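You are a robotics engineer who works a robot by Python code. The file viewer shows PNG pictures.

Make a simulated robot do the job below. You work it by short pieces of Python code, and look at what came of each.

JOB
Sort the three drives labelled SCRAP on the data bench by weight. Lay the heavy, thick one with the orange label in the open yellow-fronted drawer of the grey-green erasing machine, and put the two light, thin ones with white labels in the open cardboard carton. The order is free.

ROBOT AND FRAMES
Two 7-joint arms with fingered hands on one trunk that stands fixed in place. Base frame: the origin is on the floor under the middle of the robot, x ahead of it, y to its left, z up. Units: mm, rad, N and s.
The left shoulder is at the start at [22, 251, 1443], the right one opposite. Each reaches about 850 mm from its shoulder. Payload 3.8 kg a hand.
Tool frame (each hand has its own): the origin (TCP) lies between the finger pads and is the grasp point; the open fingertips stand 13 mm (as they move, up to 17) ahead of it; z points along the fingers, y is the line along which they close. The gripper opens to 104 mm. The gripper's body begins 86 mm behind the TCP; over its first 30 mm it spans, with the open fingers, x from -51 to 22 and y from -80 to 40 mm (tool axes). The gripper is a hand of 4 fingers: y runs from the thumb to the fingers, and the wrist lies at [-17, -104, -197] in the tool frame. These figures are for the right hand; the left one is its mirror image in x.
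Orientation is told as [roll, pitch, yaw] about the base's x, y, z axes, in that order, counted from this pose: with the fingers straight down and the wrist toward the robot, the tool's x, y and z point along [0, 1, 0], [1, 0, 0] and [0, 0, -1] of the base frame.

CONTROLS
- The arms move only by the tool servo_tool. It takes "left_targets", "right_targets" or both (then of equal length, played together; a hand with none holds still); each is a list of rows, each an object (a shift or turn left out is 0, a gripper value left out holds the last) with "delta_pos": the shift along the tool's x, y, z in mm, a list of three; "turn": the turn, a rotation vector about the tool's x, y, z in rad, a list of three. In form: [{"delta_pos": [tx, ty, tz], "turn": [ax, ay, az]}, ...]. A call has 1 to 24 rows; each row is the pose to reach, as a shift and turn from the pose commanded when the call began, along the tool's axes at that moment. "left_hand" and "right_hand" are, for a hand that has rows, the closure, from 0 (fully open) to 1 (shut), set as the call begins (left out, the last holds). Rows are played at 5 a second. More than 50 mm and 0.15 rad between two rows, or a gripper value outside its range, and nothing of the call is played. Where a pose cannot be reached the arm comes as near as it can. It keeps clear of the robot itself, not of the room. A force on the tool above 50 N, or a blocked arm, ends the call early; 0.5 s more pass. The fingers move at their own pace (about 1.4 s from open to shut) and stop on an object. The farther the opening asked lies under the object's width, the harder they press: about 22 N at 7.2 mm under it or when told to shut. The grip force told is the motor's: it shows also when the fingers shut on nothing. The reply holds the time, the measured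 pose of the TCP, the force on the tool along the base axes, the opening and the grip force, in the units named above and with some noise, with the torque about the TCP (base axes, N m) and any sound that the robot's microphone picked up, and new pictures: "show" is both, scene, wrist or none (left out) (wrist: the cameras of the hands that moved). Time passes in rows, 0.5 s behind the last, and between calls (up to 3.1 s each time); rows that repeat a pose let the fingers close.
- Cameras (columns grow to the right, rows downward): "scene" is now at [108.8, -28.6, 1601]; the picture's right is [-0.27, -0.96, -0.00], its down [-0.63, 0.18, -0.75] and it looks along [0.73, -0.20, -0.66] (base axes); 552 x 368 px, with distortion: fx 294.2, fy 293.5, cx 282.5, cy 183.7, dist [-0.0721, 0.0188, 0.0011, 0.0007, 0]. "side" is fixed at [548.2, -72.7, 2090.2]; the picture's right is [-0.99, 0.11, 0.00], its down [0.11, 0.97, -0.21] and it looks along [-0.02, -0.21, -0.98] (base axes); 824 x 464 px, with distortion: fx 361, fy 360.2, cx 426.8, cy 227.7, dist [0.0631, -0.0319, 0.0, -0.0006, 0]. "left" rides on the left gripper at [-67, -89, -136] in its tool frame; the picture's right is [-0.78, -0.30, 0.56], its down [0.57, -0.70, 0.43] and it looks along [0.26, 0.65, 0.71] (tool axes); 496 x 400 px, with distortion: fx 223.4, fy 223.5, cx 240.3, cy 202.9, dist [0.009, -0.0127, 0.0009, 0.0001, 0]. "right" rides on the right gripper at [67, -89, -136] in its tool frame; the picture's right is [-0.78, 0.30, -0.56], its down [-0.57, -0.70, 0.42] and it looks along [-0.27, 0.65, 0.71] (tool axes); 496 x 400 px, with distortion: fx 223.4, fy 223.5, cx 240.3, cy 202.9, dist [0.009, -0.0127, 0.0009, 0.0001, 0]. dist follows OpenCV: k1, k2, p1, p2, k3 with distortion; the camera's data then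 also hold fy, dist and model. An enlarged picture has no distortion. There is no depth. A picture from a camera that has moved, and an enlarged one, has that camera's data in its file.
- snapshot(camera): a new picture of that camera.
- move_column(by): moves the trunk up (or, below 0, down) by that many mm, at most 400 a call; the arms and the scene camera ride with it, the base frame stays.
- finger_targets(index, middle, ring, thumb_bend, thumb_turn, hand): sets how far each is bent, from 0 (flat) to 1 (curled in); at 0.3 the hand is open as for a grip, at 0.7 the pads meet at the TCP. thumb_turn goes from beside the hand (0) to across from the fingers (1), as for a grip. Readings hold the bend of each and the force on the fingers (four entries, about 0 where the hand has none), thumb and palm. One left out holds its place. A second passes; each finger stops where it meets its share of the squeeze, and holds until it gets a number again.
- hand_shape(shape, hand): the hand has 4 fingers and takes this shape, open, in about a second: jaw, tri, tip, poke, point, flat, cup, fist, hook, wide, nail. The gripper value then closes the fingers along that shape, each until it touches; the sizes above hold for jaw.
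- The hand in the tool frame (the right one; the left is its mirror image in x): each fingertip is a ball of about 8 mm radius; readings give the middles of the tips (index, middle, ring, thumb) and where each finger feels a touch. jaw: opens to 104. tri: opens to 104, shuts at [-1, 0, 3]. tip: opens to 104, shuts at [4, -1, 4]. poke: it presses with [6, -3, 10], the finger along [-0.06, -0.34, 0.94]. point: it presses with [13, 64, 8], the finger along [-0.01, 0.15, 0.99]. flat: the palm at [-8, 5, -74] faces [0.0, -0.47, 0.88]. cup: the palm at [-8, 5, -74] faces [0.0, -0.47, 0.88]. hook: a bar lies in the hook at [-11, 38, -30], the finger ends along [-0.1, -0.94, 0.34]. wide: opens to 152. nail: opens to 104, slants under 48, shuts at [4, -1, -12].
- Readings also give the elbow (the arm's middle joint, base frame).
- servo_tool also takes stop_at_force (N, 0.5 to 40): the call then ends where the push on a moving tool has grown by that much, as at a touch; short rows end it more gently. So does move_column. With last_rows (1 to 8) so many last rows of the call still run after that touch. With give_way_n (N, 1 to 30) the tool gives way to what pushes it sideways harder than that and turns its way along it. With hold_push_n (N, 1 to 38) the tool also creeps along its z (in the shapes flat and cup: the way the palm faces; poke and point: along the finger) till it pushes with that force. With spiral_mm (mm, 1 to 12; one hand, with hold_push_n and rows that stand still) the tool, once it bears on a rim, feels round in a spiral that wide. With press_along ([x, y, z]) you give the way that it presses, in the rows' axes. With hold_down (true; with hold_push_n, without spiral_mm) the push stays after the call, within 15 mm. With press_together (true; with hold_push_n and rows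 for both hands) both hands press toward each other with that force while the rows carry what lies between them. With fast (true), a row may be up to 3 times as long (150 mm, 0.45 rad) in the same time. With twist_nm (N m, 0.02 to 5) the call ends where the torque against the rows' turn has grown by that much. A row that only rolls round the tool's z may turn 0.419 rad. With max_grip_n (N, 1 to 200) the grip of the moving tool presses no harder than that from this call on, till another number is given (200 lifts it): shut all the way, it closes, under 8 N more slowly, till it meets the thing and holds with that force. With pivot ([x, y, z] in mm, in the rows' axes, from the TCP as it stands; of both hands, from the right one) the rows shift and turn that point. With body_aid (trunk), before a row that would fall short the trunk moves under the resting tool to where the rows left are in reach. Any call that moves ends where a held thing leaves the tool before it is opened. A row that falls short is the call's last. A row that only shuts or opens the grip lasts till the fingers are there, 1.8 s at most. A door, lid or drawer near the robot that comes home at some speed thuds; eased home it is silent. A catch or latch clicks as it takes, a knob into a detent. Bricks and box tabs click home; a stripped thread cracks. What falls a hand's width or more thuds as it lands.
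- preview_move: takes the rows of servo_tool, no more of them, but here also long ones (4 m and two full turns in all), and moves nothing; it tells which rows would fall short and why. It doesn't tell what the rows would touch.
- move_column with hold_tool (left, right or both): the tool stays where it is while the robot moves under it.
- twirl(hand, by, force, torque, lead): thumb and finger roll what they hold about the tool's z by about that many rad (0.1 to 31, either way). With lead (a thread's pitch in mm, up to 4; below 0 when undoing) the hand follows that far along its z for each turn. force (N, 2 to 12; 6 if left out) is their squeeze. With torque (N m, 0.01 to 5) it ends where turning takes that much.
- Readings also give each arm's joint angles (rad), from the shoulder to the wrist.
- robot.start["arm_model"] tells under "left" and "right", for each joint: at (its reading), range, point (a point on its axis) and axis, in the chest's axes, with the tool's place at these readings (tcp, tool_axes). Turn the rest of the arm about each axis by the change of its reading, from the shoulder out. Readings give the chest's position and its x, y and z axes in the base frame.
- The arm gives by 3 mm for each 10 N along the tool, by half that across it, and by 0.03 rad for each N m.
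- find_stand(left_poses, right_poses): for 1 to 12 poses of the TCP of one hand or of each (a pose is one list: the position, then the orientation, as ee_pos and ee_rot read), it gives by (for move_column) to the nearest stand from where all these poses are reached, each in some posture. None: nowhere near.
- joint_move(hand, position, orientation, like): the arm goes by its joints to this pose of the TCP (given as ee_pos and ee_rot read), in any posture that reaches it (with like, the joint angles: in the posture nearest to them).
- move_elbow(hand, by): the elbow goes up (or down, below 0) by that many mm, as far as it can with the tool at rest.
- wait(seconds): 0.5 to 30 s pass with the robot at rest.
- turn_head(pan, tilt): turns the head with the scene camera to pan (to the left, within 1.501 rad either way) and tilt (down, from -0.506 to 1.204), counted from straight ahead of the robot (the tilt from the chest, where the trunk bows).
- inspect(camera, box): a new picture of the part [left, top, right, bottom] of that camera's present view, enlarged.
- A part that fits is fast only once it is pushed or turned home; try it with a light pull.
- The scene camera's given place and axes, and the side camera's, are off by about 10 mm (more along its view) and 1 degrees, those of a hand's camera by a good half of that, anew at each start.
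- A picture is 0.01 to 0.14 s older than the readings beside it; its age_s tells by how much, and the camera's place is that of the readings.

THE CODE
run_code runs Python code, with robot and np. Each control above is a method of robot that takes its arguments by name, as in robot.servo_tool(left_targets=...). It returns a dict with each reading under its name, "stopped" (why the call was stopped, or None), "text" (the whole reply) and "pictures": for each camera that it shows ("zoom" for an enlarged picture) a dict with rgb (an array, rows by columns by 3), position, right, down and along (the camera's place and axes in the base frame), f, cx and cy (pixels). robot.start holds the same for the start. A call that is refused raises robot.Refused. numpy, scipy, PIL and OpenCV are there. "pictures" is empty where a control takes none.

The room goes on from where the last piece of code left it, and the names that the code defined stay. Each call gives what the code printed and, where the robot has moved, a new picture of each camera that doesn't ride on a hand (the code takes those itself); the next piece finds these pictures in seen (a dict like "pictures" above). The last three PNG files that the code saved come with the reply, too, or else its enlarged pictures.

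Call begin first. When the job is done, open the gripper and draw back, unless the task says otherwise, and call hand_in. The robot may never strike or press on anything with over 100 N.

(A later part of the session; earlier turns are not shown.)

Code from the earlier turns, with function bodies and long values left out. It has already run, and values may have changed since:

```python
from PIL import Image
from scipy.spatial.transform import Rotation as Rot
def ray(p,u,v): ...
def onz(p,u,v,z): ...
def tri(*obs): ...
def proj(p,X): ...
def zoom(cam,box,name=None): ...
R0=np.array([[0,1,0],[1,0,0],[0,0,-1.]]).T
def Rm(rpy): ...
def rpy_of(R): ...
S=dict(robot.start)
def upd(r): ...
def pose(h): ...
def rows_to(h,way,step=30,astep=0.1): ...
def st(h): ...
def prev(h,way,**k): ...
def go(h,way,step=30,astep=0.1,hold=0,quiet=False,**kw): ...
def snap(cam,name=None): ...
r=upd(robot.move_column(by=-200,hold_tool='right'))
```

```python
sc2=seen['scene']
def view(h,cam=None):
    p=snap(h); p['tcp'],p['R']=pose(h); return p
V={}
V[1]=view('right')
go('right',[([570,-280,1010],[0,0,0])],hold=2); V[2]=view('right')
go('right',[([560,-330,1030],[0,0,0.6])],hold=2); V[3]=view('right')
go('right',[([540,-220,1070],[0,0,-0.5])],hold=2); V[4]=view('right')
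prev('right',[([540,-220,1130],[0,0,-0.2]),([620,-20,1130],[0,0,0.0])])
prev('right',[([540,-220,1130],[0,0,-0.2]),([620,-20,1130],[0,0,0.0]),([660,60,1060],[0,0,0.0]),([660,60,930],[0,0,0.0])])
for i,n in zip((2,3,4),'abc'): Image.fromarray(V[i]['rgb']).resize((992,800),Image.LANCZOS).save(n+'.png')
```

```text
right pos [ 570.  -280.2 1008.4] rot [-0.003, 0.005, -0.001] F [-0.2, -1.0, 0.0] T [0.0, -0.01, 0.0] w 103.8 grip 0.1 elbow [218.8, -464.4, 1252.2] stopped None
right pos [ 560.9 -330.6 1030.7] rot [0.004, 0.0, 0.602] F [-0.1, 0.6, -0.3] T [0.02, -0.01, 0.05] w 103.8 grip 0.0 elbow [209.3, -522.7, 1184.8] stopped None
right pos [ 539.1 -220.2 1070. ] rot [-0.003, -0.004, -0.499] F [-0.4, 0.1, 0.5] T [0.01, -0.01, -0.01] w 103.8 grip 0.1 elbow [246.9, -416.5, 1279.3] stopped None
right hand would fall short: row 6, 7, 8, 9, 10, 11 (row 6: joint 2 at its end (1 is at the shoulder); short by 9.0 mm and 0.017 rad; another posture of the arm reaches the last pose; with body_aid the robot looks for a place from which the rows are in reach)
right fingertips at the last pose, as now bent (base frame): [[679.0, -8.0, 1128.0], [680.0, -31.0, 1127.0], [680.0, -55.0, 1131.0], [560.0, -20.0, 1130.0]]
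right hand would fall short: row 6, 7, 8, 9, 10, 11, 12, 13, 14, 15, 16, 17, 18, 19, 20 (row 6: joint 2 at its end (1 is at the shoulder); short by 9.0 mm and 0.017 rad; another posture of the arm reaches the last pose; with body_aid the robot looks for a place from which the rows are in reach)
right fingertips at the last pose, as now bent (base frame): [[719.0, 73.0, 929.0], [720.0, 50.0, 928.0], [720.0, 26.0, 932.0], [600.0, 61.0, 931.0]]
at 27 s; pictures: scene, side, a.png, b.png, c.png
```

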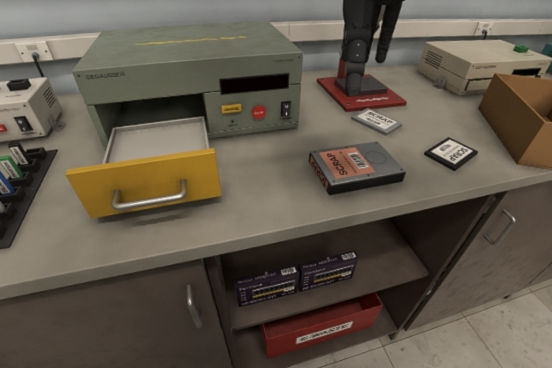

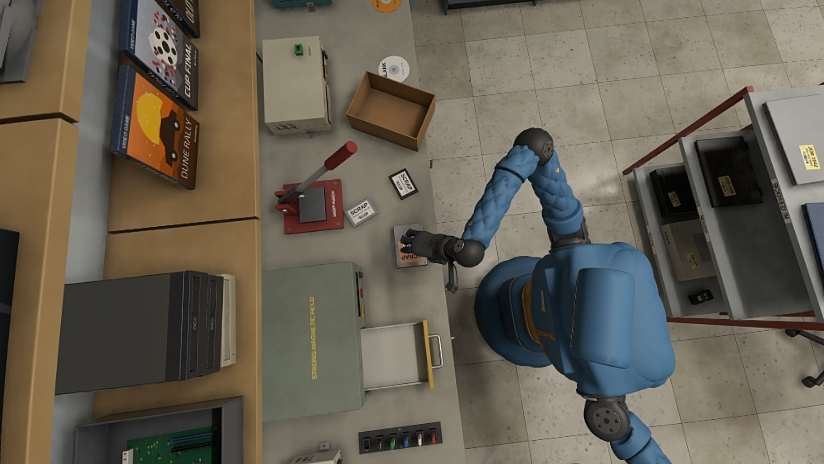

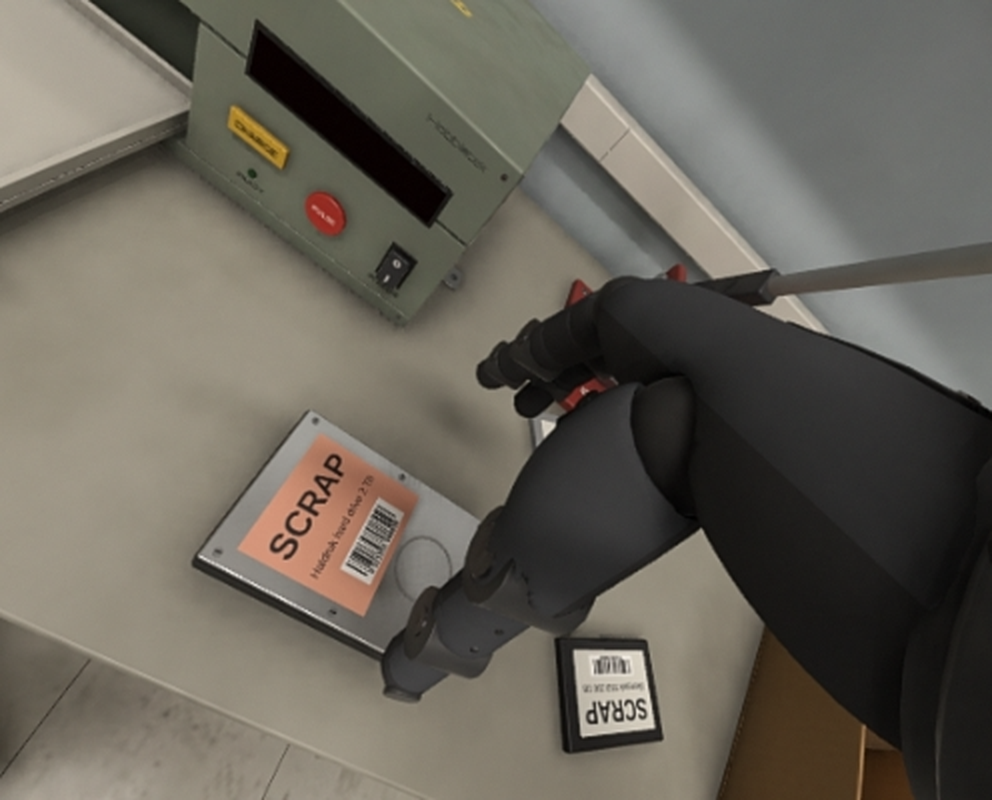

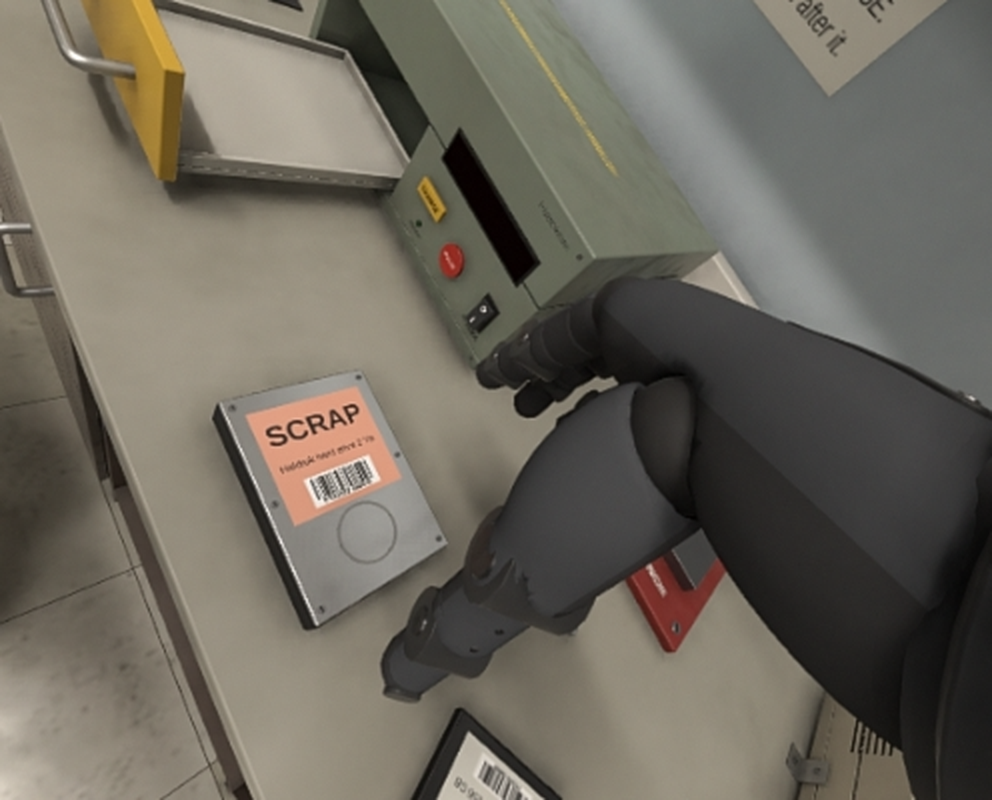

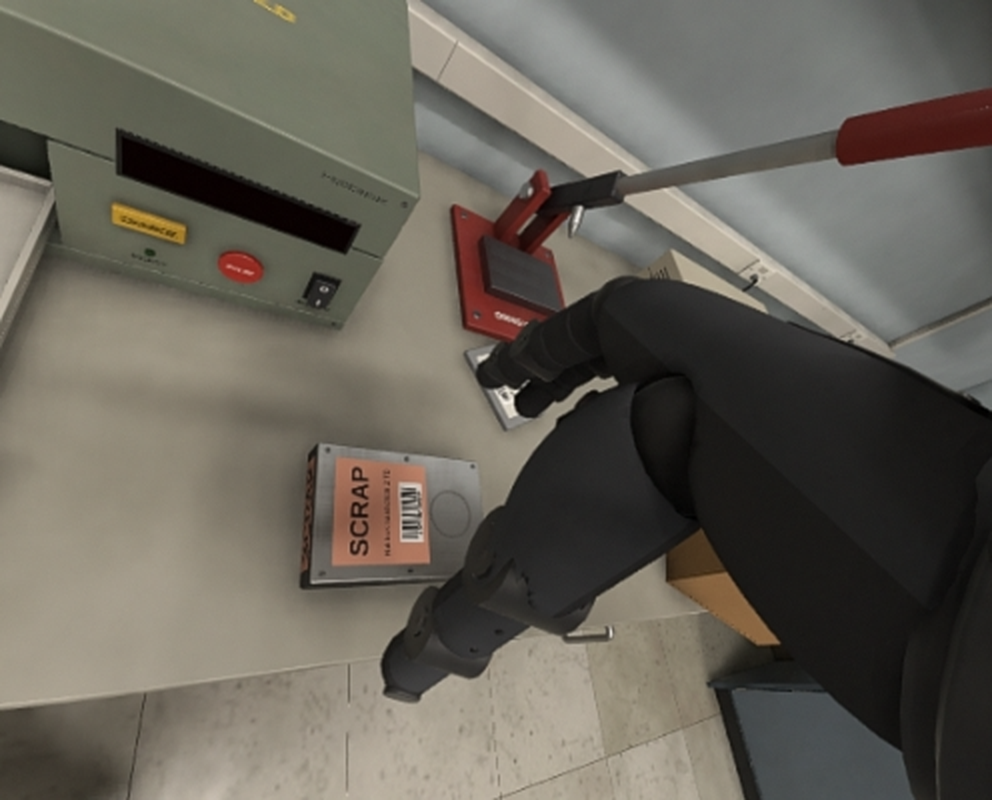

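```python
from scipy.optimize import least_squares
obs={'A':{1:(303,335),2:(315,420),3:(358,377),4:(327,450)},
'B':{1:(367,379),2:(402,477),3:(397,455),4:(406,459)},
'C':{1:(429,423),3:(439,538),4:(473,466)},
'D':{1:(234,409),2:(217,552),3:(232,407),4:(322,573)},
'E':{1:(314,457),2:(333,611),3:(275,504)},
'F':{1:(386,502),3:(321,609)},
'G':{1:(436,157),2:(503,177),3:(579,257),4:(404,204)},
'H':{1:(256,158),2:(252,173),3:(418,223),4:(150,253)},
'I':{1:(312,187),2:(324,213),3:(450,260),4:(240,268)},
'J':{1:(505,330),4:(476,315)},
'K':{1:(527,77),2:(590,72),3:(718,251)},
'd1':{1:(260,47),2:(256,20),3:(460,127),4:(117,128)},
'd2':{1:(387,196),2:(429,227),3:(517,287),4:(347,253)}}
def corr(p,c):
    q=dict(p); R=p['R']
    dR=R@Rot.from_rotvec(c[3:6]).as_matrix()@R.T
    q['position']=p['position']+R@c[:3]
    for k in('right','down','along'): q[k]=dR@p[k]
    return q
def h2(uv): return ((uv[0]-0.5)/2,(uv[1]-0.5)/2)
def ba(obs):
    names=list(obs)
    X0=np.array([tri(*[(V[i],*h2(uv)) for i,uv in obs[n].items()])[0] for n in names])
    def res(x):
        c=x[:6]; X=x[6:].reshape(-1,3); C={i:corr(V[i],c) for i in V}; r=[]
        for n,Xn in zip(names,X):
            for i,uv in obs[n].items(): r+=list((proj(C[i],Xn)-h2(uv))/0.6)
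        return np.r_[r,c[:3]/4,c[3:]/0.007]
    x0=np.r_[np.zeros(6),X0.ravel()]
    s=least_squares(res,x0,x_scale=np.r_[1,1,1,.003,.003,.003,np.ones(X0.size)],loss='soft_l1')
    print('rms before',np.sqrt(np.mean(res(x0)**2))*.6,'after',np.sqrt(np.mean(s.fun**2))*.6,'cal',s.x[:3],s.x[3:6]*1000)
    X=s.x[6:].reshape(-1,3)
    for n,a,b in zip(names,X0,X): print(n,a,b)
    return s.x[:6],dict(zip(names,X))
cal,PT=ba(obs)
```

```text
rms before 0.81357722536816 after 0.2972804506976494 cal [-1.8  0.3  0.1] [  1.4 -11.4   0.3]
A [ 624.3 -212.   886.1] [ 623.3 -217.2  887.2]
B [ 624.2 -277.5  886.2] [ 622.9 -282.4  888.3]
C [ 624.9 -344.9  885.5] [ 622.7 -348.6  889.6]
D [ 535.3 -212.2  886.3] [ 534.7 -217.3  887.5]
E [ 534.1 -277.7  889. ] [ 534.9 -282.6  889. ]
F [ 530.8 -342.1  895.8] [ 533.2 -347.5  893. ]
G [ 749.9 -215.5 1021.8] [ 748.5 -219.2 1022.1]
H [747.4 -80.1 903.7] [746.9 -85.1 902.2]
I [ 745.9 -134.2  917.9] [ 744.9 -139.1  917.2]
J [ 820.7 -380.8  874.8] [ 817.7 -385.5  876.4]
K [1018.  -223.5 1032. ] [1014.4 -227.4 1032.7]
d1 [748.3 -62.6 993.7] [748.2 -66.6 991.6]
d2 [ 750.2 -197.   962.2] [ 748.7 -201.5  962.6]
at 27 s; pictures: none, as the robot has not moved
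```

```python
go('right',[([550,-220,1070],[0,0,0.0])])
print(S['right_joint angles'])
r=upd(robot.move_elbow(hand='right',by=-60)); st('right'); print(S['right_joint angles'])
prev('right',[([600,-80,1080],[0,0,0.0]),([650,60,1080],[0,0,0.0]),([650,60,930],[0,0,0.0])])
prev('right',[([600,-80,1080],[0,0,0.5]),([650,60,1080],[0,0,1.57]),([650,60,930],[0,0,1.57])])
for yaw in (0,0.5,1.0,1.57):
    print(yaw,robot.find_stand(right_poses=[[650,58,915,0,0,yaw],[650,58,1030,0,0,yaw]])['text'])
```

```text
right pos [ 550.8 -218.8 1070.2] rot [0.002, 0.002, 0.001] F [0.4, 0.7, -0.1] T [0.0, 0.01, -0.04] w 103.8 grip 0.0 elbow [249.9, -465.1, 1233.8] stopped None
[-0.34, 2.34, 1.063, 1.904, 1.726, -1.258, 1.019]
right pos [ 550.9 -219.5 1069.6] rot [0.004, 0.004, -0.003] F [-0.5, -0.5, -0.2] T [-0.01, 0.02, 0.02] w 103.8 grip 0.0 elbow [292.7, -477.7, 1173.8] stopped None
[-0.679, 2.272, 1.513, 1.902, 1.559, -1.52, 1.04]
right hand would fall short: row 4, 5, 6, 7, 8, 9, 10, 11, 12, 13, 14, 15 (row 4: joint 2 at its end (1 is at the shoulder); short by 22.0 mm and 0.0 rad; another posture of the arm reaches the last pose; with body_aid the robot looks for a place from which the rows are in reach)
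right fingertips at the last pose, as now bent (base frame): [[708.0, 72.0, 929.0], [709.0, 49.0, 928.0], [709.0, 25.0, 932.0], [589.0, 60.0, 930.0]]
right hand would fall short: row 6, 7, 8, 9, 10, 11, 12, 13, 14, 15, 16, 17, 18, 19, 20, 21, 22 (row 6: joint 2 at its end (1 is at the shoulder); short by 23.0 mm and 0.07 rad; another posture of the arm reaches the last pose; with body_aid the robot looks for a place from which the rows are in reach)
right fingertips at the last pose, as now bent (base frame): [[637.0, 119.0, 928.0], [660.0, 120.0, 927.0], [684.0, 120.0, 932.0], [649.0, 0.0, 930.0]]
0 by: 0.0
0.5 by: 0.0
1.0 by: -100.0
1.57 by: None
at 30 s; pictures: scene, side
```

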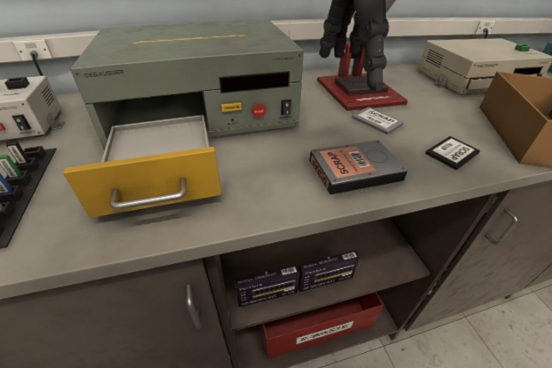

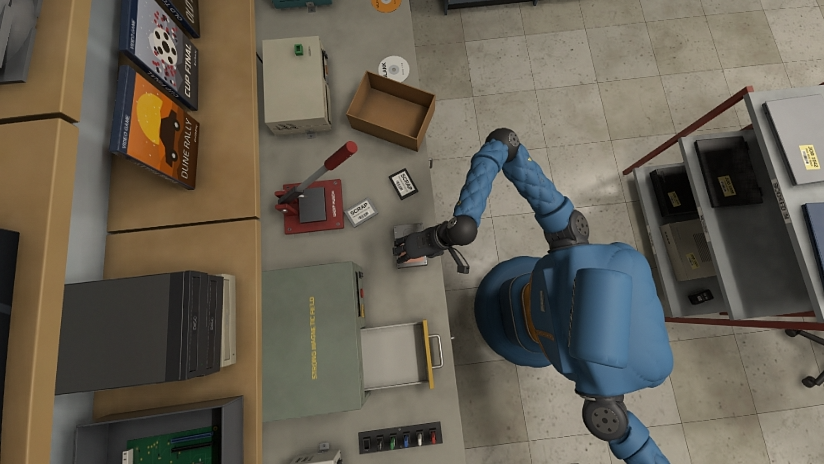

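```python
np.set_printoptions(precision=2,suppress=True,linewidth=170)
AM=robot.start['arm_model']
def fk(h,q,chest=None):
    m=AM[h]; R=np.eye(3); t=np.zeros(3); pts=[]
    for i in range(7):
        a=np.array(m['axis'][i]); a=a/np.linalg.norm(a); p=np.array(m['point'][i])
        pts.append(R@p+t)
        Ri=Rot.from_rotvec(a*(q[i]-m['at'][i])).as_matrix()
        t=R@(p-Ri@p)+t; R=R@Ri
    cp,cR=chest if chest is not None else (np.array(S['chest position']),np.array(S['chest axes']).T)
    T=cR@(R@np.array(m['tcp'])+t)+cp; Rt=cR@R@np.array(m['tool_axes']).T
    return T,Rt,np.array([cR@p+cp for p in pts])
def ik(h,pos,R,q0,chest=None,w=0.5,wm=0.0):
    lo,hi=np.array(AM[h]['range']).T; q0=np.clip(q0,lo+1e-3,hi-1e-3); mid=(lo+hi)/2
    def res(q):
        T,Rt,_=fk(h,q,chest)
        return np.r_[T-pos,300*Rot.from_matrix(R.T@Rt).as_rotvec(),w*(q-q0),wm*((q-mid)/(hi-lo)*2)**3]
    s=least_squares(res,q0,bounds=(lo,hi))
    return s.x,np.linalg.norm(s.fun[:6])
T,Rt,pts=fk('right',S['right_joint angles']); print(T,rpy_of(Rt),pts)
q=np.array([2.46,0.87,-1.63,1.9,1.56,-1.52,1.04])
for p,y in [([550,-220,1070],0),([578,-283,880],0),([578,-283,1020],0),([650,58,1040],0),([650,58,915],0),([575,-500,870],0.4),([730,-415,870],-0.55),([600,-750,1030],-0.5),([600,-750,900],-0.5)]:
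    q,e=ik('right',np.array(p,float),Rm([0,0,y]),q,wm=2); print(p,q,round(e,1),fk('right',q)[2][3])
```

```text
[ 548.49 -216.68 1072.67] [ 0.   -0.   -0.01] [[ 108.58 -177.9  1035.47]
 [ 108.6  -246.9  1035.6 ]
 [ 158.2  -320.63 1073.72]
 [ 292.79 -473.7  1175.  ]
 [ 355.12 -407.15 1215.36]
 [ 443.91 -233.42 1269.18]
 [ 476.99 -233.52 1225.26]]
[550, -220, 1070] [ 2.34  0.88 -1.48  1.9   1.5  -1.59  1.02] 0.0 [ 304.81 -475.53 1154.04]
[578, -283, 880] [ 1.82  1.11 -1.45  2.06  1.11 -1.31  0.99] 0.0 [ 277.57 -522.97 1041.24]
[578, -283, 1020] [ 2.14  1.02 -1.4   1.89  1.38 -1.52  0.86] 0.0 [ 289.65 -506.62 1103.14]
[650, 58, 1040] [ 2.22 -0.02 -1.54  1.09  1.35 -1.49  1.11] 0.0 [ 402.91 -212.02 1165.86]
[650, 58, 915] [ 2.01  0.05 -1.61  1.3   1.15 -1.4   1.3 ] 0.0 [ 425.86 -232.59 1098.37]
[575, -500, 870] [ 1.57  1.41 -1.19  1.53  1.72 -1.09 -0.32] 0.0 [ 188.84 -560.41 1027.69]
[730, -415, 870] [ 1.75  0.82 -1.36  1.24  0.95 -1.33  0.98] 0.0 [ 349.16 -463.39 1027.78]
[600, -750, 1030] [ 2.17  0.9  -0.87  0.19  0.81 -1.31 -0.3 ] 13.3 [ 306.89 -484.11 1131.56]
[600, -750, 900] [ 1.7   1.08 -0.86  0.54  1.09 -1.19 -0.14] 0.0 [ 280.05 -521.49 1036.3 ]
at 30 s; pictures: none, as the robot has not moved
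```

```python
qc=np.array(S['right_joint angles'])
for tgt in ([400,-420,1080],[380,-480,1080]):
    qa,e=ik('right',np.array(tgt,float),Rm([0,0,0]),qc,wm=1)
    qb,e2=ik('right',np.array(tgt,float),Rm([0,0,0]),np.array([qa[0]+np.pi,np.pi-qa[1],qa[2]-np.pi,*qa[3:]]),wm=1)
    print(tgt,qa,e,qb,e2)
    for s in np.linspace(0,1,9):
        T,Rt,pts=fk('right',qa+(qb-qa)*s); print('  ',T.round(),rpy_of(Rt),pts[3].round(),pts[5].round())
    prev('right',[(tgt,[0,0,0])])
```

```text
[400, -420, 1080] [-0.23  1.59  1.38  2.1   1.72 -1.79  0.57] 0.00378931790264271 [ 2.37  1.55 -1.22  2.1   1.71 -1.8   0.57] 0.004087174802066477
   [ 400. -420. 1080.] [ 0. -0.  0.] [ 130. -569. 1065.] [ 296. -437. 1277.]
   [ 399. -422. 1080.] [ 0.   -0.   -0.01] [ 128. -569. 1064.] [ 294. -439. 1276.]
   [ 398. -424. 1079.] [ 0.01 -0.   -0.01] [ 126. -569. 1063.] [ 293. -441. 1275.]
   [ 397. -425. 1078.] [ 0.01  0.   -0.01] [ 126. -569. 1061.] [ 293. -442. 1274.]
   [ 398. -424. 1077.] [ 0.01  0.   -0.01] [ 127. -569. 1060.] [ 293. -443. 1274.]
   [ 398. -423. 1077.] [ 0.02  0.   -0.01] [ 128. -569. 1059.] [ 294. -442. 1274.]
   [ 399. -422. 1078.] [ 0.01  0.   -0.  ] [ 130. -569. 1059.] [ 295. -441. 1274.]
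   [ 400. -421. 1079.] [ 0.01  0.   -0.  ] [ 132. -569. 1061.] [ 295. -439. 1275.]
   [ 400. -420. 1080.] [ 0. -0.  0.] [ 132. -569. 1063.] [ 296. -437. 1277.]
every row is in reach
right fingertips at the last pose, as now bent (base frame): [[459.0, -408.0, 1077.0], [460.0, -431.0, 1076.0], [460.0, -455.0, 1080.0], [340.0, -421.0, 1079.0]]
[380, -480, 1080] [-0.31  1.49  1.52  2.    1.68 -1.87  0.37] 0.004360703189737335 [ 2.24  1.67 -1.07  2.    1.71 -1.82  0.36] 0.004466255176258541
   [ 380. -480. 1080.] [ 0. -0.  0.] [ 111. -571. 1038.] [ 276. -497. 1277.]
   [ 388. -470. 1082.] [-0.01 -0.    0.04] [ 121. -570. 1041.] [ 284. -489. 1279.]
   [ 393. -463. 1086.] [-0.02 -0.    0.06] [ 127. -570. 1048.] [ 289. -481. 1283.]
   [ 395. -459. 1090.] [-0.04  0.    0.07] [ 128. -569. 1056.] [ 291. -474. 1287.]
   [ 394. -460. 1093.] [-0.06  0.    0.06] [ 125. -569. 1062.] [ 290. -471. 1291.]
   [ 390. -464. 1095.] [-0.07  0.    0.05] [ 118. -569. 1065.] [ 287. -472. 1292.]
   [ 386. -470. 1093.] [-0.06  0.    0.03] [ 110. -569. 1064.] [ 282. -478. 1290.]
   [ 382. -476. 1088.] [-0.04  0.    0.01] [ 103. -570. 1057.] [ 278. -487. 1285.]
   [ 380. -480. 1080.] [ 0. -0.  0.] [  98. -570. 1047.] [ 276. -497. 1277.]
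every row is in reach
right fingertips at the last pose, as now bent (base frame): [[439.0, -468.0, 1077.0], [440.0, -491.0, 1076.0], [440.0, -515.0, 1080.0], [320.0, -481.0, 1079.0]]
at 30 s; pictures: scene, side
```

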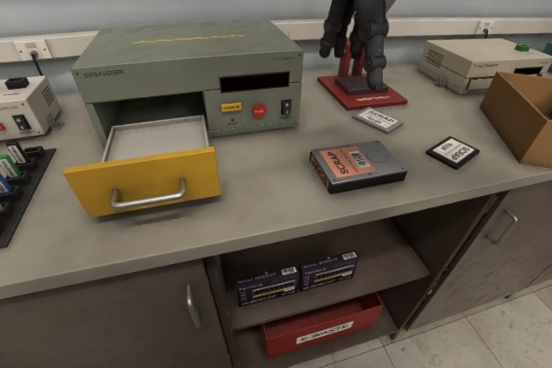

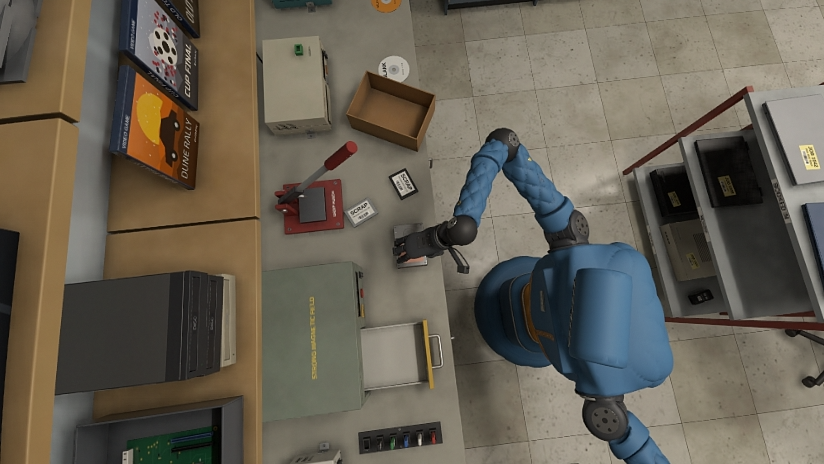

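```python
go('right',[([400,-420,1080],[0,0,0])]); print(S['right_joint angles'])
qa=np.array(S['right_joint angles'])
qb,e2=ik('right',np.array([420,-400,1080.]),Rm([0,0,0]),np.array([2.2,1.45,-1.2,2.1,1.7,-1.7,0.6]),wm=1); print(qb,e2)
for s in np.linspace(0,1,5):
    T,Rt,pts=fk('right',qa+(qb-qa)*s); print('  ',T.round(),rpy_of(Rt),pts[3].round(),pts[5].round())
r=upd(robot.joint_move(hand='right',position=[420,-400,1080],orientation=[0,0,0],like=qb.tolist())); st('right'); print(S['right_joint angles'])
prev('right',[([550,-220,1060],[0,0,0.0]),([650,58,1040],[0,0,0.0]),([650,58,915],[0,0,0.0])])
```

```text
right pos [ 399.8 -421.2 1080.3] rot [-0.004, -0.004, 0.003] F [0.5, -1.4, 0.0] T [0.0, 0.01, 0.0] w 103.8 grip 0.0 elbow [130.2, -571.3, 1067.3] stopped None
[-0.384, 1.595, 1.541, 2.115, 1.717, -1.796, 0.579]
[ 2.18  1.47 -1.06  2.1   1.67 -1.79  0.64] 0.004324747282810756
   [ 398. -418. 1082.] [-0.01 -0.01  0.  ] [ 131. -570. 1066.] [ 292. -434. 1278.]
   [ 398. -425. 1076.] [ 0.03 -0.   -0.03] [ 126. -571. 1057.] [ 292. -444. 1272.]
   [ 404. -421. 1071.] [ 0.06 -0.   -0.03] [ 134. -571. 1050.] [ 298. -446. 1266.]
   [ 414. -409. 1072.] [ 0.05  0.   -0.01] [ 149. -569. 1054.] [ 309. -435. 1267.]
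   [ 420. -400. 1080.] [ 0. -0.  0.] [ 157. -566. 1071.] [ 316. -417. 1277.]
right pos [ 421.1 -399.6 1078.9] rot [0.003, 0.003, 0.001] F [-0.4, 0.6, 0.7] T [-0.02, 0.01, -0.01] w 103.8 grip 0.1 elbow [158.5, -569.9, 1068.9] stopped None
[-1.173, 1.682, 2.293, 2.119, 1.66, -1.808, 0.653]
right hand would fall short: row 12, 13, 14, 15, 16, 17, 18, 19, 20, 21, 22, 23 (row 12: joint 2 at its end (1 is at the shoulder); short by 15.0 mm and 0.0 rad; another posture of the arm reaches the last pose; with body_aid the robot looks for a place from which the rows are in reach)
right fingertips at the last pose, as now bent (base frame): [[709.0, 69.0, 913.0], [710.0, 46.0, 912.0], [710.0, 22.0, 916.0], [590.0, 57.0, 914.0]]
at 39 s; pictures: scene, side
```

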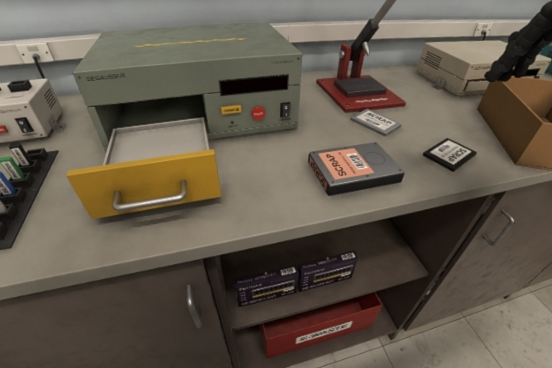

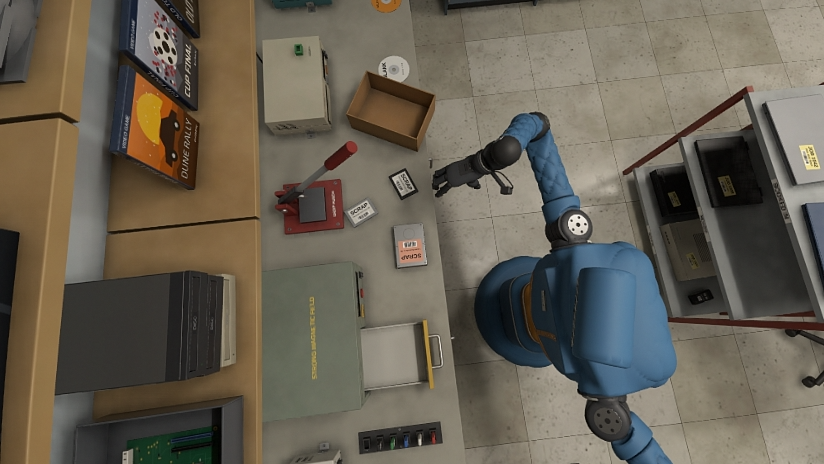

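```python
print(r['text'][-300:])
qa=np.array(S['right_joint angles'])
for tgt in ([480,-300,1080],[520,-250,1080]):
    qb,e2=ik('right',np.array(tgt,float),Rm([0,0,0]),np.array([2.1,1.0,-1.3,2.0,1.5,-1.6,0.9]),wm=1); print(qb,e2)
    for s in np.linspace(0,1,7):
        T,Rt,pts=fk('right',qa+(qb-qa)*s); print('  ',T.round(),rpy_of(Rt),pts[3].round(),pts[5].round())
```

```text
joint angles: [-1.173, 1.682, 2.293, 2.119, 1.66, -1.808, 0.653]
right_elbow: [158.5, -569.9, 1068.9]
trunk travel left (down, up): [-193.0, 563.0]
chest position: [88.0, -0.7, 1045.7]
chest axes: [[0.9732, 0.0, -0.2298], [0.0, 1.0, 0.0001], [0.2298, -0.0001, 0.9732]]
head pan, tilt: [-0.302, 0.698]
[ 2.28  1.16 -1.3   2.09  1.57 -1.71  0.92] 0.003133556635213348
   [ 417. -398. 1082.] [0. 0. 0.] [ 158. -567. 1073.] [ 312. -415. 1279.]
   [ 408. -426. 1079.] [ 0.03  0.   -0.13] [ 130. -571. 1071.] [ 302. -435. 1275.]
   [ 408. -439. 1061.] [ 0.14  0.02 -0.21] [ 119. -572. 1046.] [ 301. -461. 1256.]
   [ 426. -420. 1044.] [ 0.24  0.04 -0.18] [ 140. -570. 1020.] [ 320. -465. 1235.]
   [ 452. -373. 1042.] [ 0.28  0.05 -0.09] [ 184. -562. 1018.] [ 351. -435. 1231.]
   [ 472. -322. 1057.] [0.19 0.03 0.  ] [ 227. -549. 1055.] [ 374. -376. 1250.]
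   [ 480. -300. 1080.] [ 0. -0.  0.] [ 238. -533. 1122.] [ 376. -317. 1277.]
[ 2.29  0.98 -1.38  1.98  1.52 -1.66  1.  ] 0.0026102392658014207
   [ 417. -398. 1082.] [0. 0. 0.] [ 158. -567. 1073.] [ 312. -415. 1279.]
   [ 408. -437. 1075.] [ 0.07  0.01 -0.18] [ 123. -572. 1065.] [ 302. -449. 1270.]
   [ 414. -452. 1047.] [ 0.23  0.05 -0.27] [ 115. -572. 1027.] [ 306. -485. 1240.]
   [ 445. -420. 1024.] [ 0.38  0.09 -0.22] [ 151. -565.  991.] [ 339. -486. 1209.]
   [ 484. -349. 1027.] [ 0.41  0.09 -0.08] [ 215. -549.  994.] [ 389. -435. 1209.]
   [ 509. -276. 1050.] [0.27 0.06 0.03] [ 272. -526. 1051.] [ 418. -348. 1241.]
   [ 520. -250. 1080.] [ 0. -0.  0.] [ 282. -500. 1145.] [ 416. -267. 1277.]
at 39 s; pictures: none, as the robot has not moved
```

```python
qb,e2=ik('right',np.array([480,-300,1080.]),Rm([0,0,0]),np.array([2.1,1.0,-1.3,2.0,1.5,-1.6,0.9]),wm=1); print(qb)
try:
    r=upd(robot.joint_move(hand='right',position=[480,-300,1080],orientation=[0,0,0],like=[float(x) for x in qb])); st('right'); print(S['right_joint angles'])
except robot.Refused as e: print('refused',e)
prev('right',[([550,-220,1060],[0,0,0.0]),([650,58,1040],[0,0,0.0]),([650,58,915],[0,0,0.0])])
```

```text
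[ 2.28  1.16 -1.3   2.09  1.57 -1.71  0.92]
right pos [ 480.4 -299.8 1080. ] rot [0.003, 0.002, -0.002] F [0.2, -0.6, 0.2] T [-0.02, -0.03, 0.02] w 103.8 grip 0.1 elbow [246.2, -530.3, 1117.4] stopped None
[2.197, 1.147, -1.192, 2.094, 1.557, -1.752, 0.93]
every row is in reach
right fingertips at the last pose, as now bent (base frame): [[708.0, 70.0, 911.0], [709.0, 47.0, 910.0], [709.0, 23.0, 915.0], [589.0, 57.0, 913.0]]
at 47 s; pictures: scene, side
```

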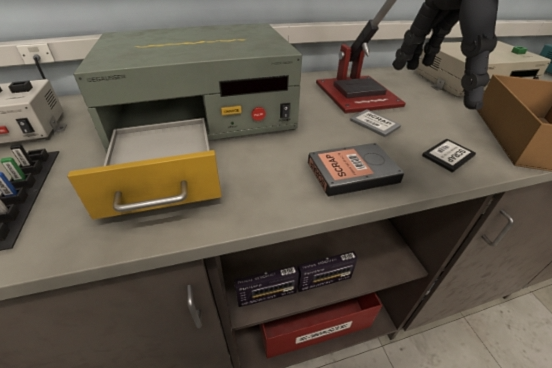

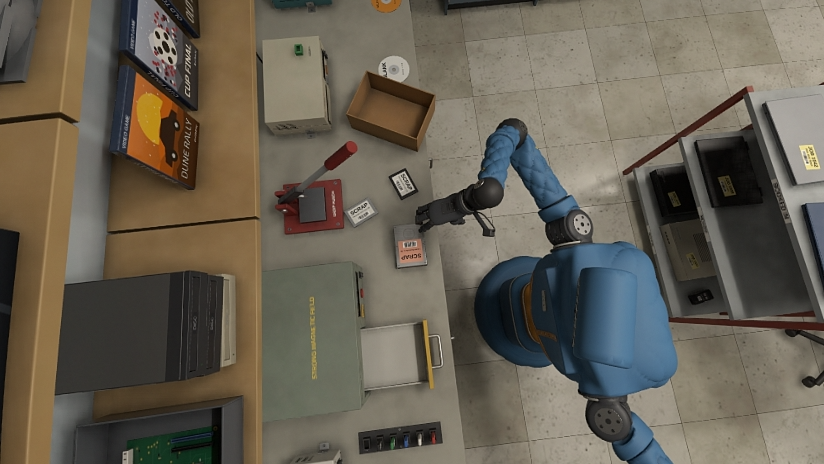

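```python
go('right',[([560,-200,1070],[0,0,0]),([600,-90,1070],[0,0,0.4])],hold=2); V[5]=view('right')
go('right',[([640,20,1070],[0,0,0.0])],hold=2); V[6]=view('right')
go('right',[([580,40,1080],[0,0,-0.2])],hold=2); V[7]=view('right')
for i,n in zip((5,6,7),'abc'): Image.fromarray(V[i]['rgb']).resize((992,800),Image.LANCZOS).save(n+'.png')
```

```text
right pos [ 599.9  -91.  1069.5] rot [-0.004, -0.001, 0.397] F [0.5, -0.6, -0.9] T [-0.02, -0.02, 0.03] w 103.8 grip 0.0 elbow [383.2, -386.5, 1137.7] stopped None
right pos [ 638.3   20.5 1069.6] rot [0.001, 0.007, 0.003] F [-0.6, -0.3, 0.4] T [0.03, 0.01, 0.03] w 103.8 grip 0.2 elbow [406.1, -250.6, 1170.0] stopped None
right pos [ 580.    39.2 1079.4] rot [0.005, -0.01, -0.196] F [-0.6, 0.3, -0.3] T [0.02, -0.03, -0.02] w 103.8 grip 0.1 elbow [387.4, -235.2, 1189.7] stopped None
at 52 s; pictures: scene, side, a.png, b.png, c.png
```

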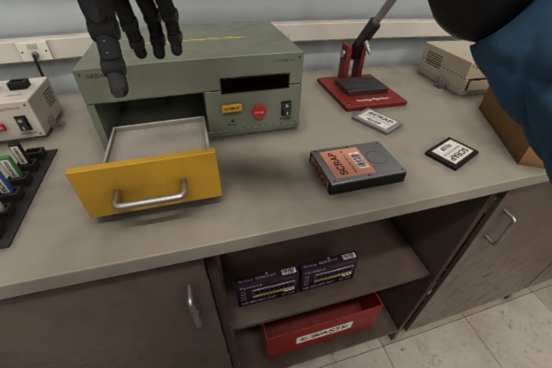

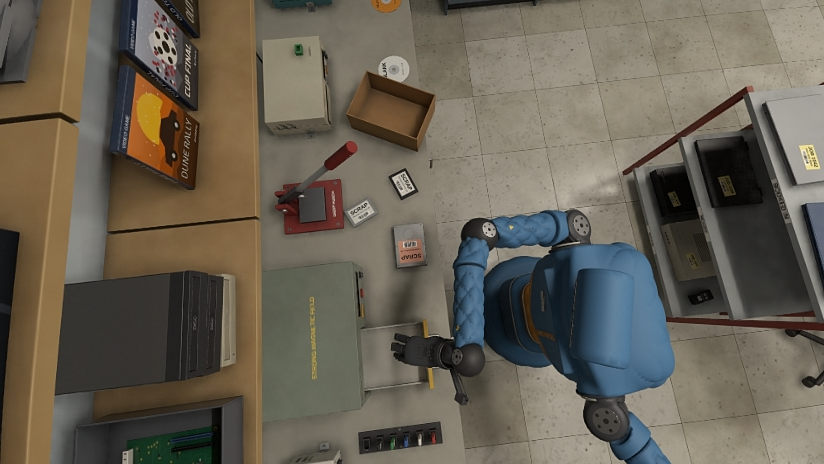

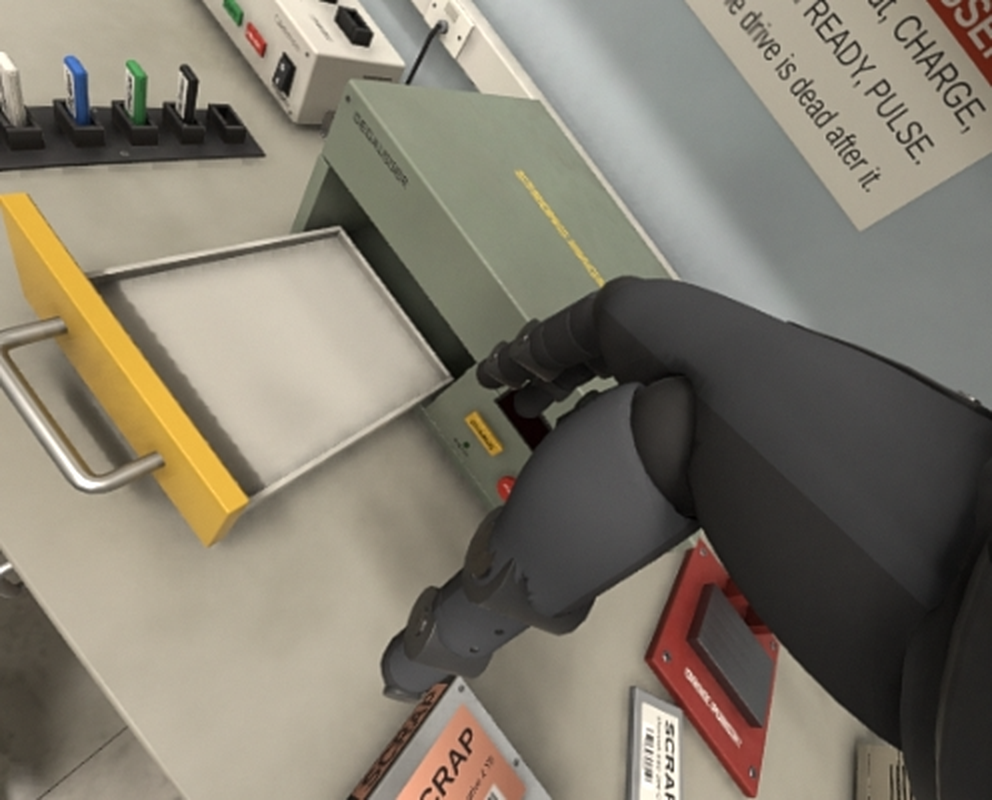

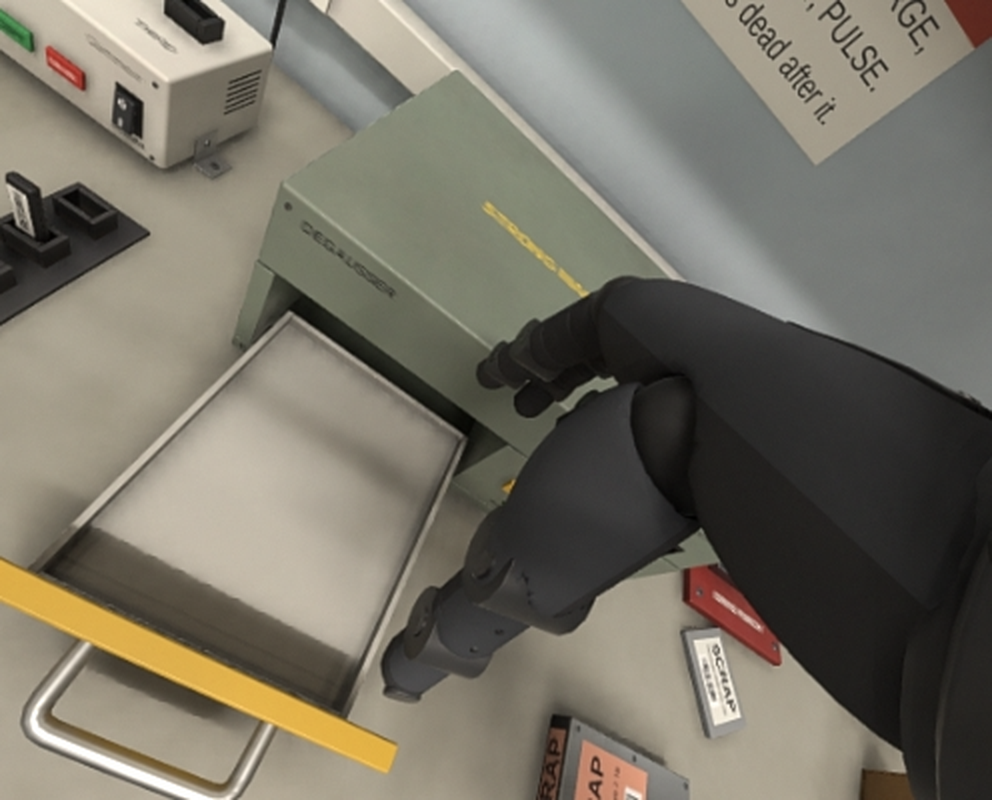

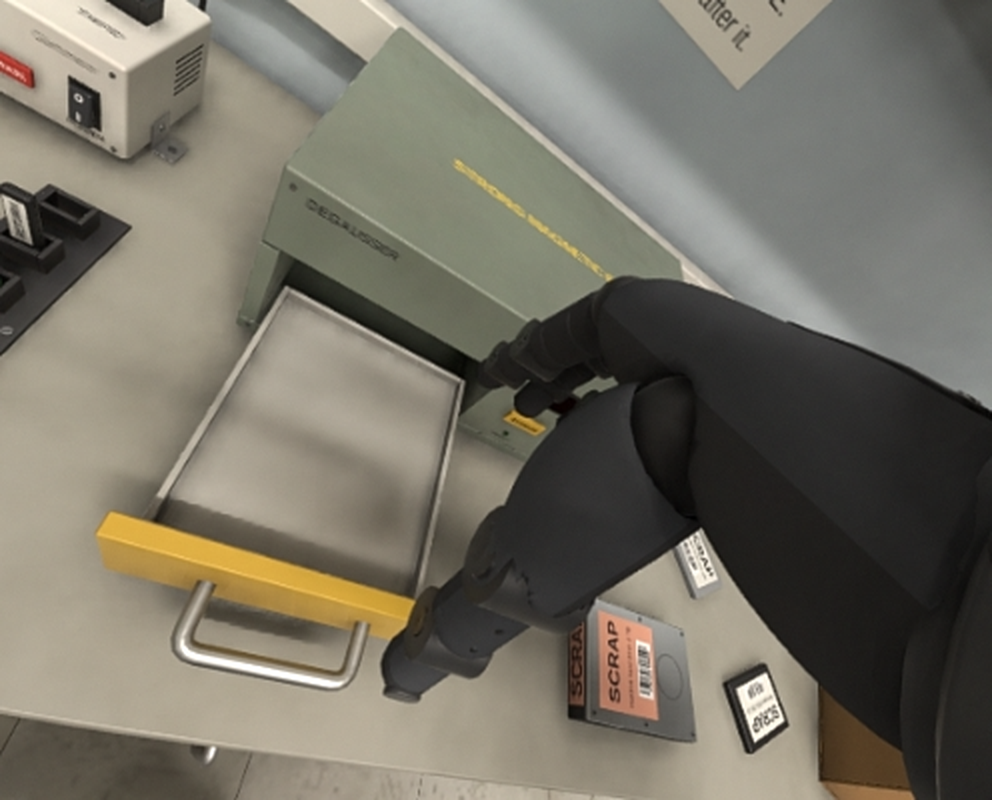

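```python
obs['H'].update({5:(466,444),7:(505,433)})
obs['A'].update({5:(460,688),6:(578,730)})
obs['J'].update({5:(667,658),6:(699,593)})
obs.update({'trayBL':{3:(346,50),5:(340,227),6:(291,311),7:(287,287)},
'trayBR':{5:(454,380),6:(467,438),7:(465,381)},
'mscrewL':{5:(348,98),6:(288,206),7:(292,187)},
'frontTR_in':{3:(184,71),5:(249,501),6:(397,745)},
'frontTR_out':{3:(164,69),5:(231,512),6:(389,773)},
'frontTL_in':{5:(26,193),7:(111,512)},
'frontTL_out':{5:(1,197),7:(97,533)},
'usbplate':{5:(265,154),6:(150,232),7:(131,226)},
'sign':{3:(830,97),5:(861,231),6:(816,165),7:(738,90)},
'mtopBL':{5:(537,99),6:(457,70),7:(401,27)},
'openTL':{5:(327,162),6:(275,272),7:(279,251)},
})
cal,PT=ba(obs)
C={i:corr(V[i],cal) for i in V}
zr=PT['trayBL'][2]
print('left rim',[onz(C[6],*h2(q),zr) for q in [(291,311),(73,523),(27,570)]],[onz(C[7],*h2(q),zr) for q in [(287,287),(157,495)]])
print('right rim',[onz(C[6],*h2(q),zr) for q in [(467,438),(346,716)]],[onz(C[5],*h2(q),zr) for q in [(454,380),(250,503)]])
```

```text
rms before 0.7383953571443819 after 0.49698035615532 cal [-1.88  0.3  -0.4 ] [ 1.83 -6.5   1.38]
A [ 623.64 -211.97  886.3 ] [ 623.22 -216.04  887.64]
B [ 624.25 -277.52  886.22] [ 623.29 -281.52  887.34]
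C [ 624.89 -344.91  885.49] [ 623.1  -347.97  888.32]
D [ 535.28 -212.15  886.3 ] [ 534.7  -216.07  887.46]
E [ 534.09 -277.66  888.97] [ 534.71 -281.55  888.79]
F [ 530.77 -342.09  895.82] [ 532.57 -346.53  893.02]
G [ 749.91 -215.48 1021.78] [ 749.17 -218.9  1022.07]
H [748.97 -79.29 902.43] [748.72 -83.73 902.17]
I [ 745.87 -134.22  917.85] [ 745.78 -138.08  917.21]
J [ 816.87 -379.78  876.47] [ 815.88 -384.39  878.14]
K [1017.96 -223.46 1032.01] [1013.97 -227.67 1032.51]
d1 [748.28 -62.64 993.68] [749.01 -65.88 992.25]
d2 [ 750.21 -197.02  962.16] [ 749.33 -200.86  962.59]
trayBL [781.3  153.99 905.15] [783.   150.07 903.31]
trayBR [786.31 -24.52 900.3 ] [785.59 -28.84 901.74]
mscrewL [ 748.59  167.1  1023.14] [ 749.14  163.97 1022.05]
frontTR_in [561.73 -28.58 964.79] [562.49 -32.27 964.83]
frontTR_out [551.6  -29.18 964.51] [552.15 -32.89 964.6 ]
frontTL_in [562.67 160.05 966.89] [563.3  157.15 965.07]
frontTL_out [553.03 160.34 965.6 ] [553.6  157.3  963.94]
usbplate [792.98 275.38 870.14] [793.74 271.65 867.69]
sign [1101.17 -146.58 1175.5 ] [1101.16 -149.15 1176.06]
mtopBL [1013.96  173.05 1034.72] [1012.92  169.13 1034.01]
openTL [747.32 162.18 973.11] [748.4  158.87 971.72]
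left rim [array([783.8 , 151.19, 903.31]), array([592.42, 152.44, 903.31]), array([566.72, 152.27, 903.31])] [array([782.32, 149.19, 903.31]), array([592.31, 150.78, 903.31])]
right rim [array([782.82, -26.02, 903.31]), array([567.93, -25.08, 903.31])] [array([785.12, -29.29, 903.31]), array([581.2 , -26.75, 903.31])]
at 52 s; pictures: none, as the robot has not moved
```

```python
go('right',[([580,-110,1070],[0,0,0]),([580,-120,960],[0,0,0])])
r=upd(robot.hand_shape(shape='wide',hand='right')); print(S['right_width'],S['right_fingertips'])
def grip(c,n=3,**kw):
    r=upd(robot.servo_tool(right_targets=[{}]*n,right_hand=c,**kw)); print(c,'w',S['right_width'],'f',S['right_finger_force'],S['right_fingertips'],S['right_finger forces'],S['stopped']); return r
for c in (0.1,0.2,0.33): grip(c)
```

```text
right pos [ 579.7 -117.6  960.9] rot [-0.003, 0.002, -0.007] F [0.2, -0.6, 0.1] T [-0.03, 0.02, -0.01] w 103.8 grip 0.1 elbow [375.1, -411.9, 1107.5] stopped None
149.6 [[15.0, 82.4, -14.0], [-11.6, 82.2, -10.7], [-37.2, 78.8, -13.2], [-0.2, -83.6, -13.2]]
0.1 w 136.2 f 0.0 [[14.6, 75.3, -7.7], [-11.2, 76.3, -7.2], [-36.5, 76.5, -10.6], [0.4, -78.9, -6.2]] [0.0, 0.0, 0.0, 0.1, 0.0, 0.0] None
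0.2 w 120.9 f 0.1 [[12.7, 67.1, -1.5], [-10.9, 68.2, -0.5], [-36.3, 69.1, -5.5], [0.3, -69.1, -3.7]] [0.0, 0.0, 0.0, 0.0, 0.0, 0.0] None
0.33 w 95.9 f 0.0 [[12.6, 57.9, 3.3], [-10.7, 59.3, 4.3], [-35.1, 58.1, -0.3], [1.2, -58.0, 1.5]] [0.1, 0.0, 0.0, 0.0, 0.0, 0.0] None
at 60 s; pictures: scene, side
```

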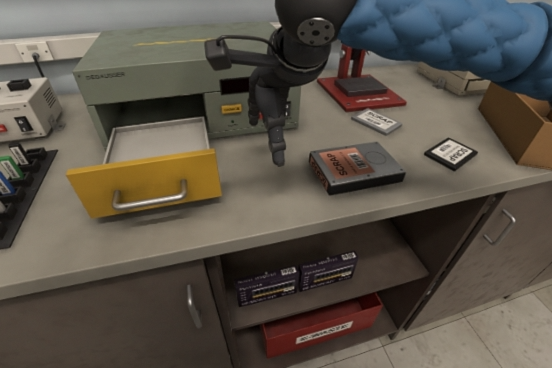

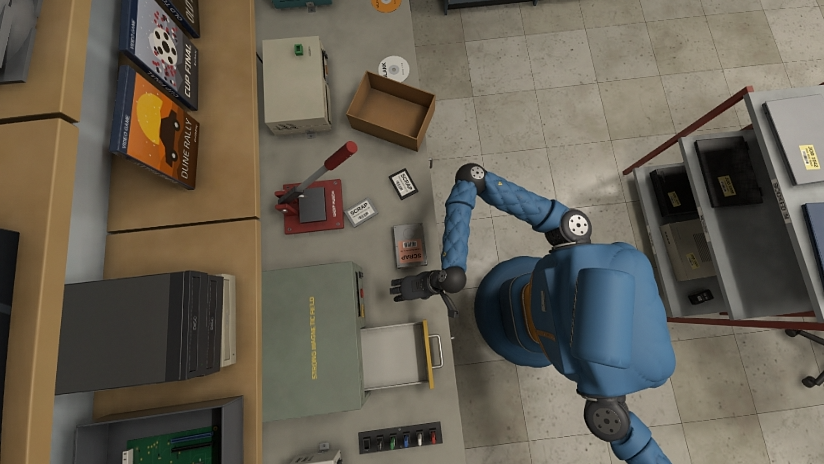

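```python
go('right',[([580,-125,900],[0,0,0])],step=20,hold=1)
r=go('right',[([580,-125,862],[0,0,0])],step=2,stop_at_force=3)
print(S['right_fingertips'],S['right_finger forces'])
r=upd(robot.wait(seconds=0.5)); st('right'); print(S['right_fingertips'],S['right_finger forces'])
p,R=pose('right'); print([p+R@np.array(t) for t in S['right_fingertips']])
go('right',[([580,-125,940],[0,0,0])],step=20)
```

```text
right pos [ 578.6 -126.4  901.2] rot [-0.002, 0.003, 0.001] F [0.0, -0.5, 1.0] T [-0.04, 0.02, -0.01] w 95.3 grip 0.1 elbow [376.1, -427.4, 1074.5] stopped None
right pos [ 580.  -125.5  873. ] rot [-0.004, 0.0, 0.002] F [0.9, 0.2, 1.6] T [-0.05, -0.07, 0.0] w 95.0 grip 0.0 elbow [376.0, -426.5, 1058.8] stopped stopped in row 17 (right hand): the force on the tool changed by as much as was asked; the commanded pose now lies on the row's line, as far along as the tool got
[[12.6, 57.9, 3.3], [-10.7, 59.3, 4.3], [-35.1, 58.1, -0.3], [0.0, -59.3, 0.4]] [0.0, 1.4, 0.0, 0.0, 0.1, 0.0]
right pos [ 579.9 -125.5  873.4] rot [-0.003, 0.0, 0.002] F [0.2, -0.3, 2.4] T [-0.01, -0.14, -0.03] w 95.5 grip 0.1 elbow [376.0, -426.5, 1058.8] stopped None
[[12.6, 57.9, 3.3], [-10.7, 59.3, 4.3], [-35.1, 58.1, -0.3], [0.0, -59.3, 0.4]] [0.0, 2.4, 0.1, 0.0, 0.1, 0.0]
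[array([ 637.77, -112.79,  870.06]), array([ 639.22, -136.09,  869.13]), array([ 638.07, -160.48,  873.81]), array([ 520.6 , -125.62,  873.  ])]
right pos [ 580.5 -125.7  938.5] rot [0.007, 0.001, 0.002] F [0.3, 0.6, 0.3] T [0.0, 0.01, -0.01] w 95.6 grip 0.2 elbow [370.0, -422.7, 1089.0] stopped None
at 67 s; pictures: scene, side
```

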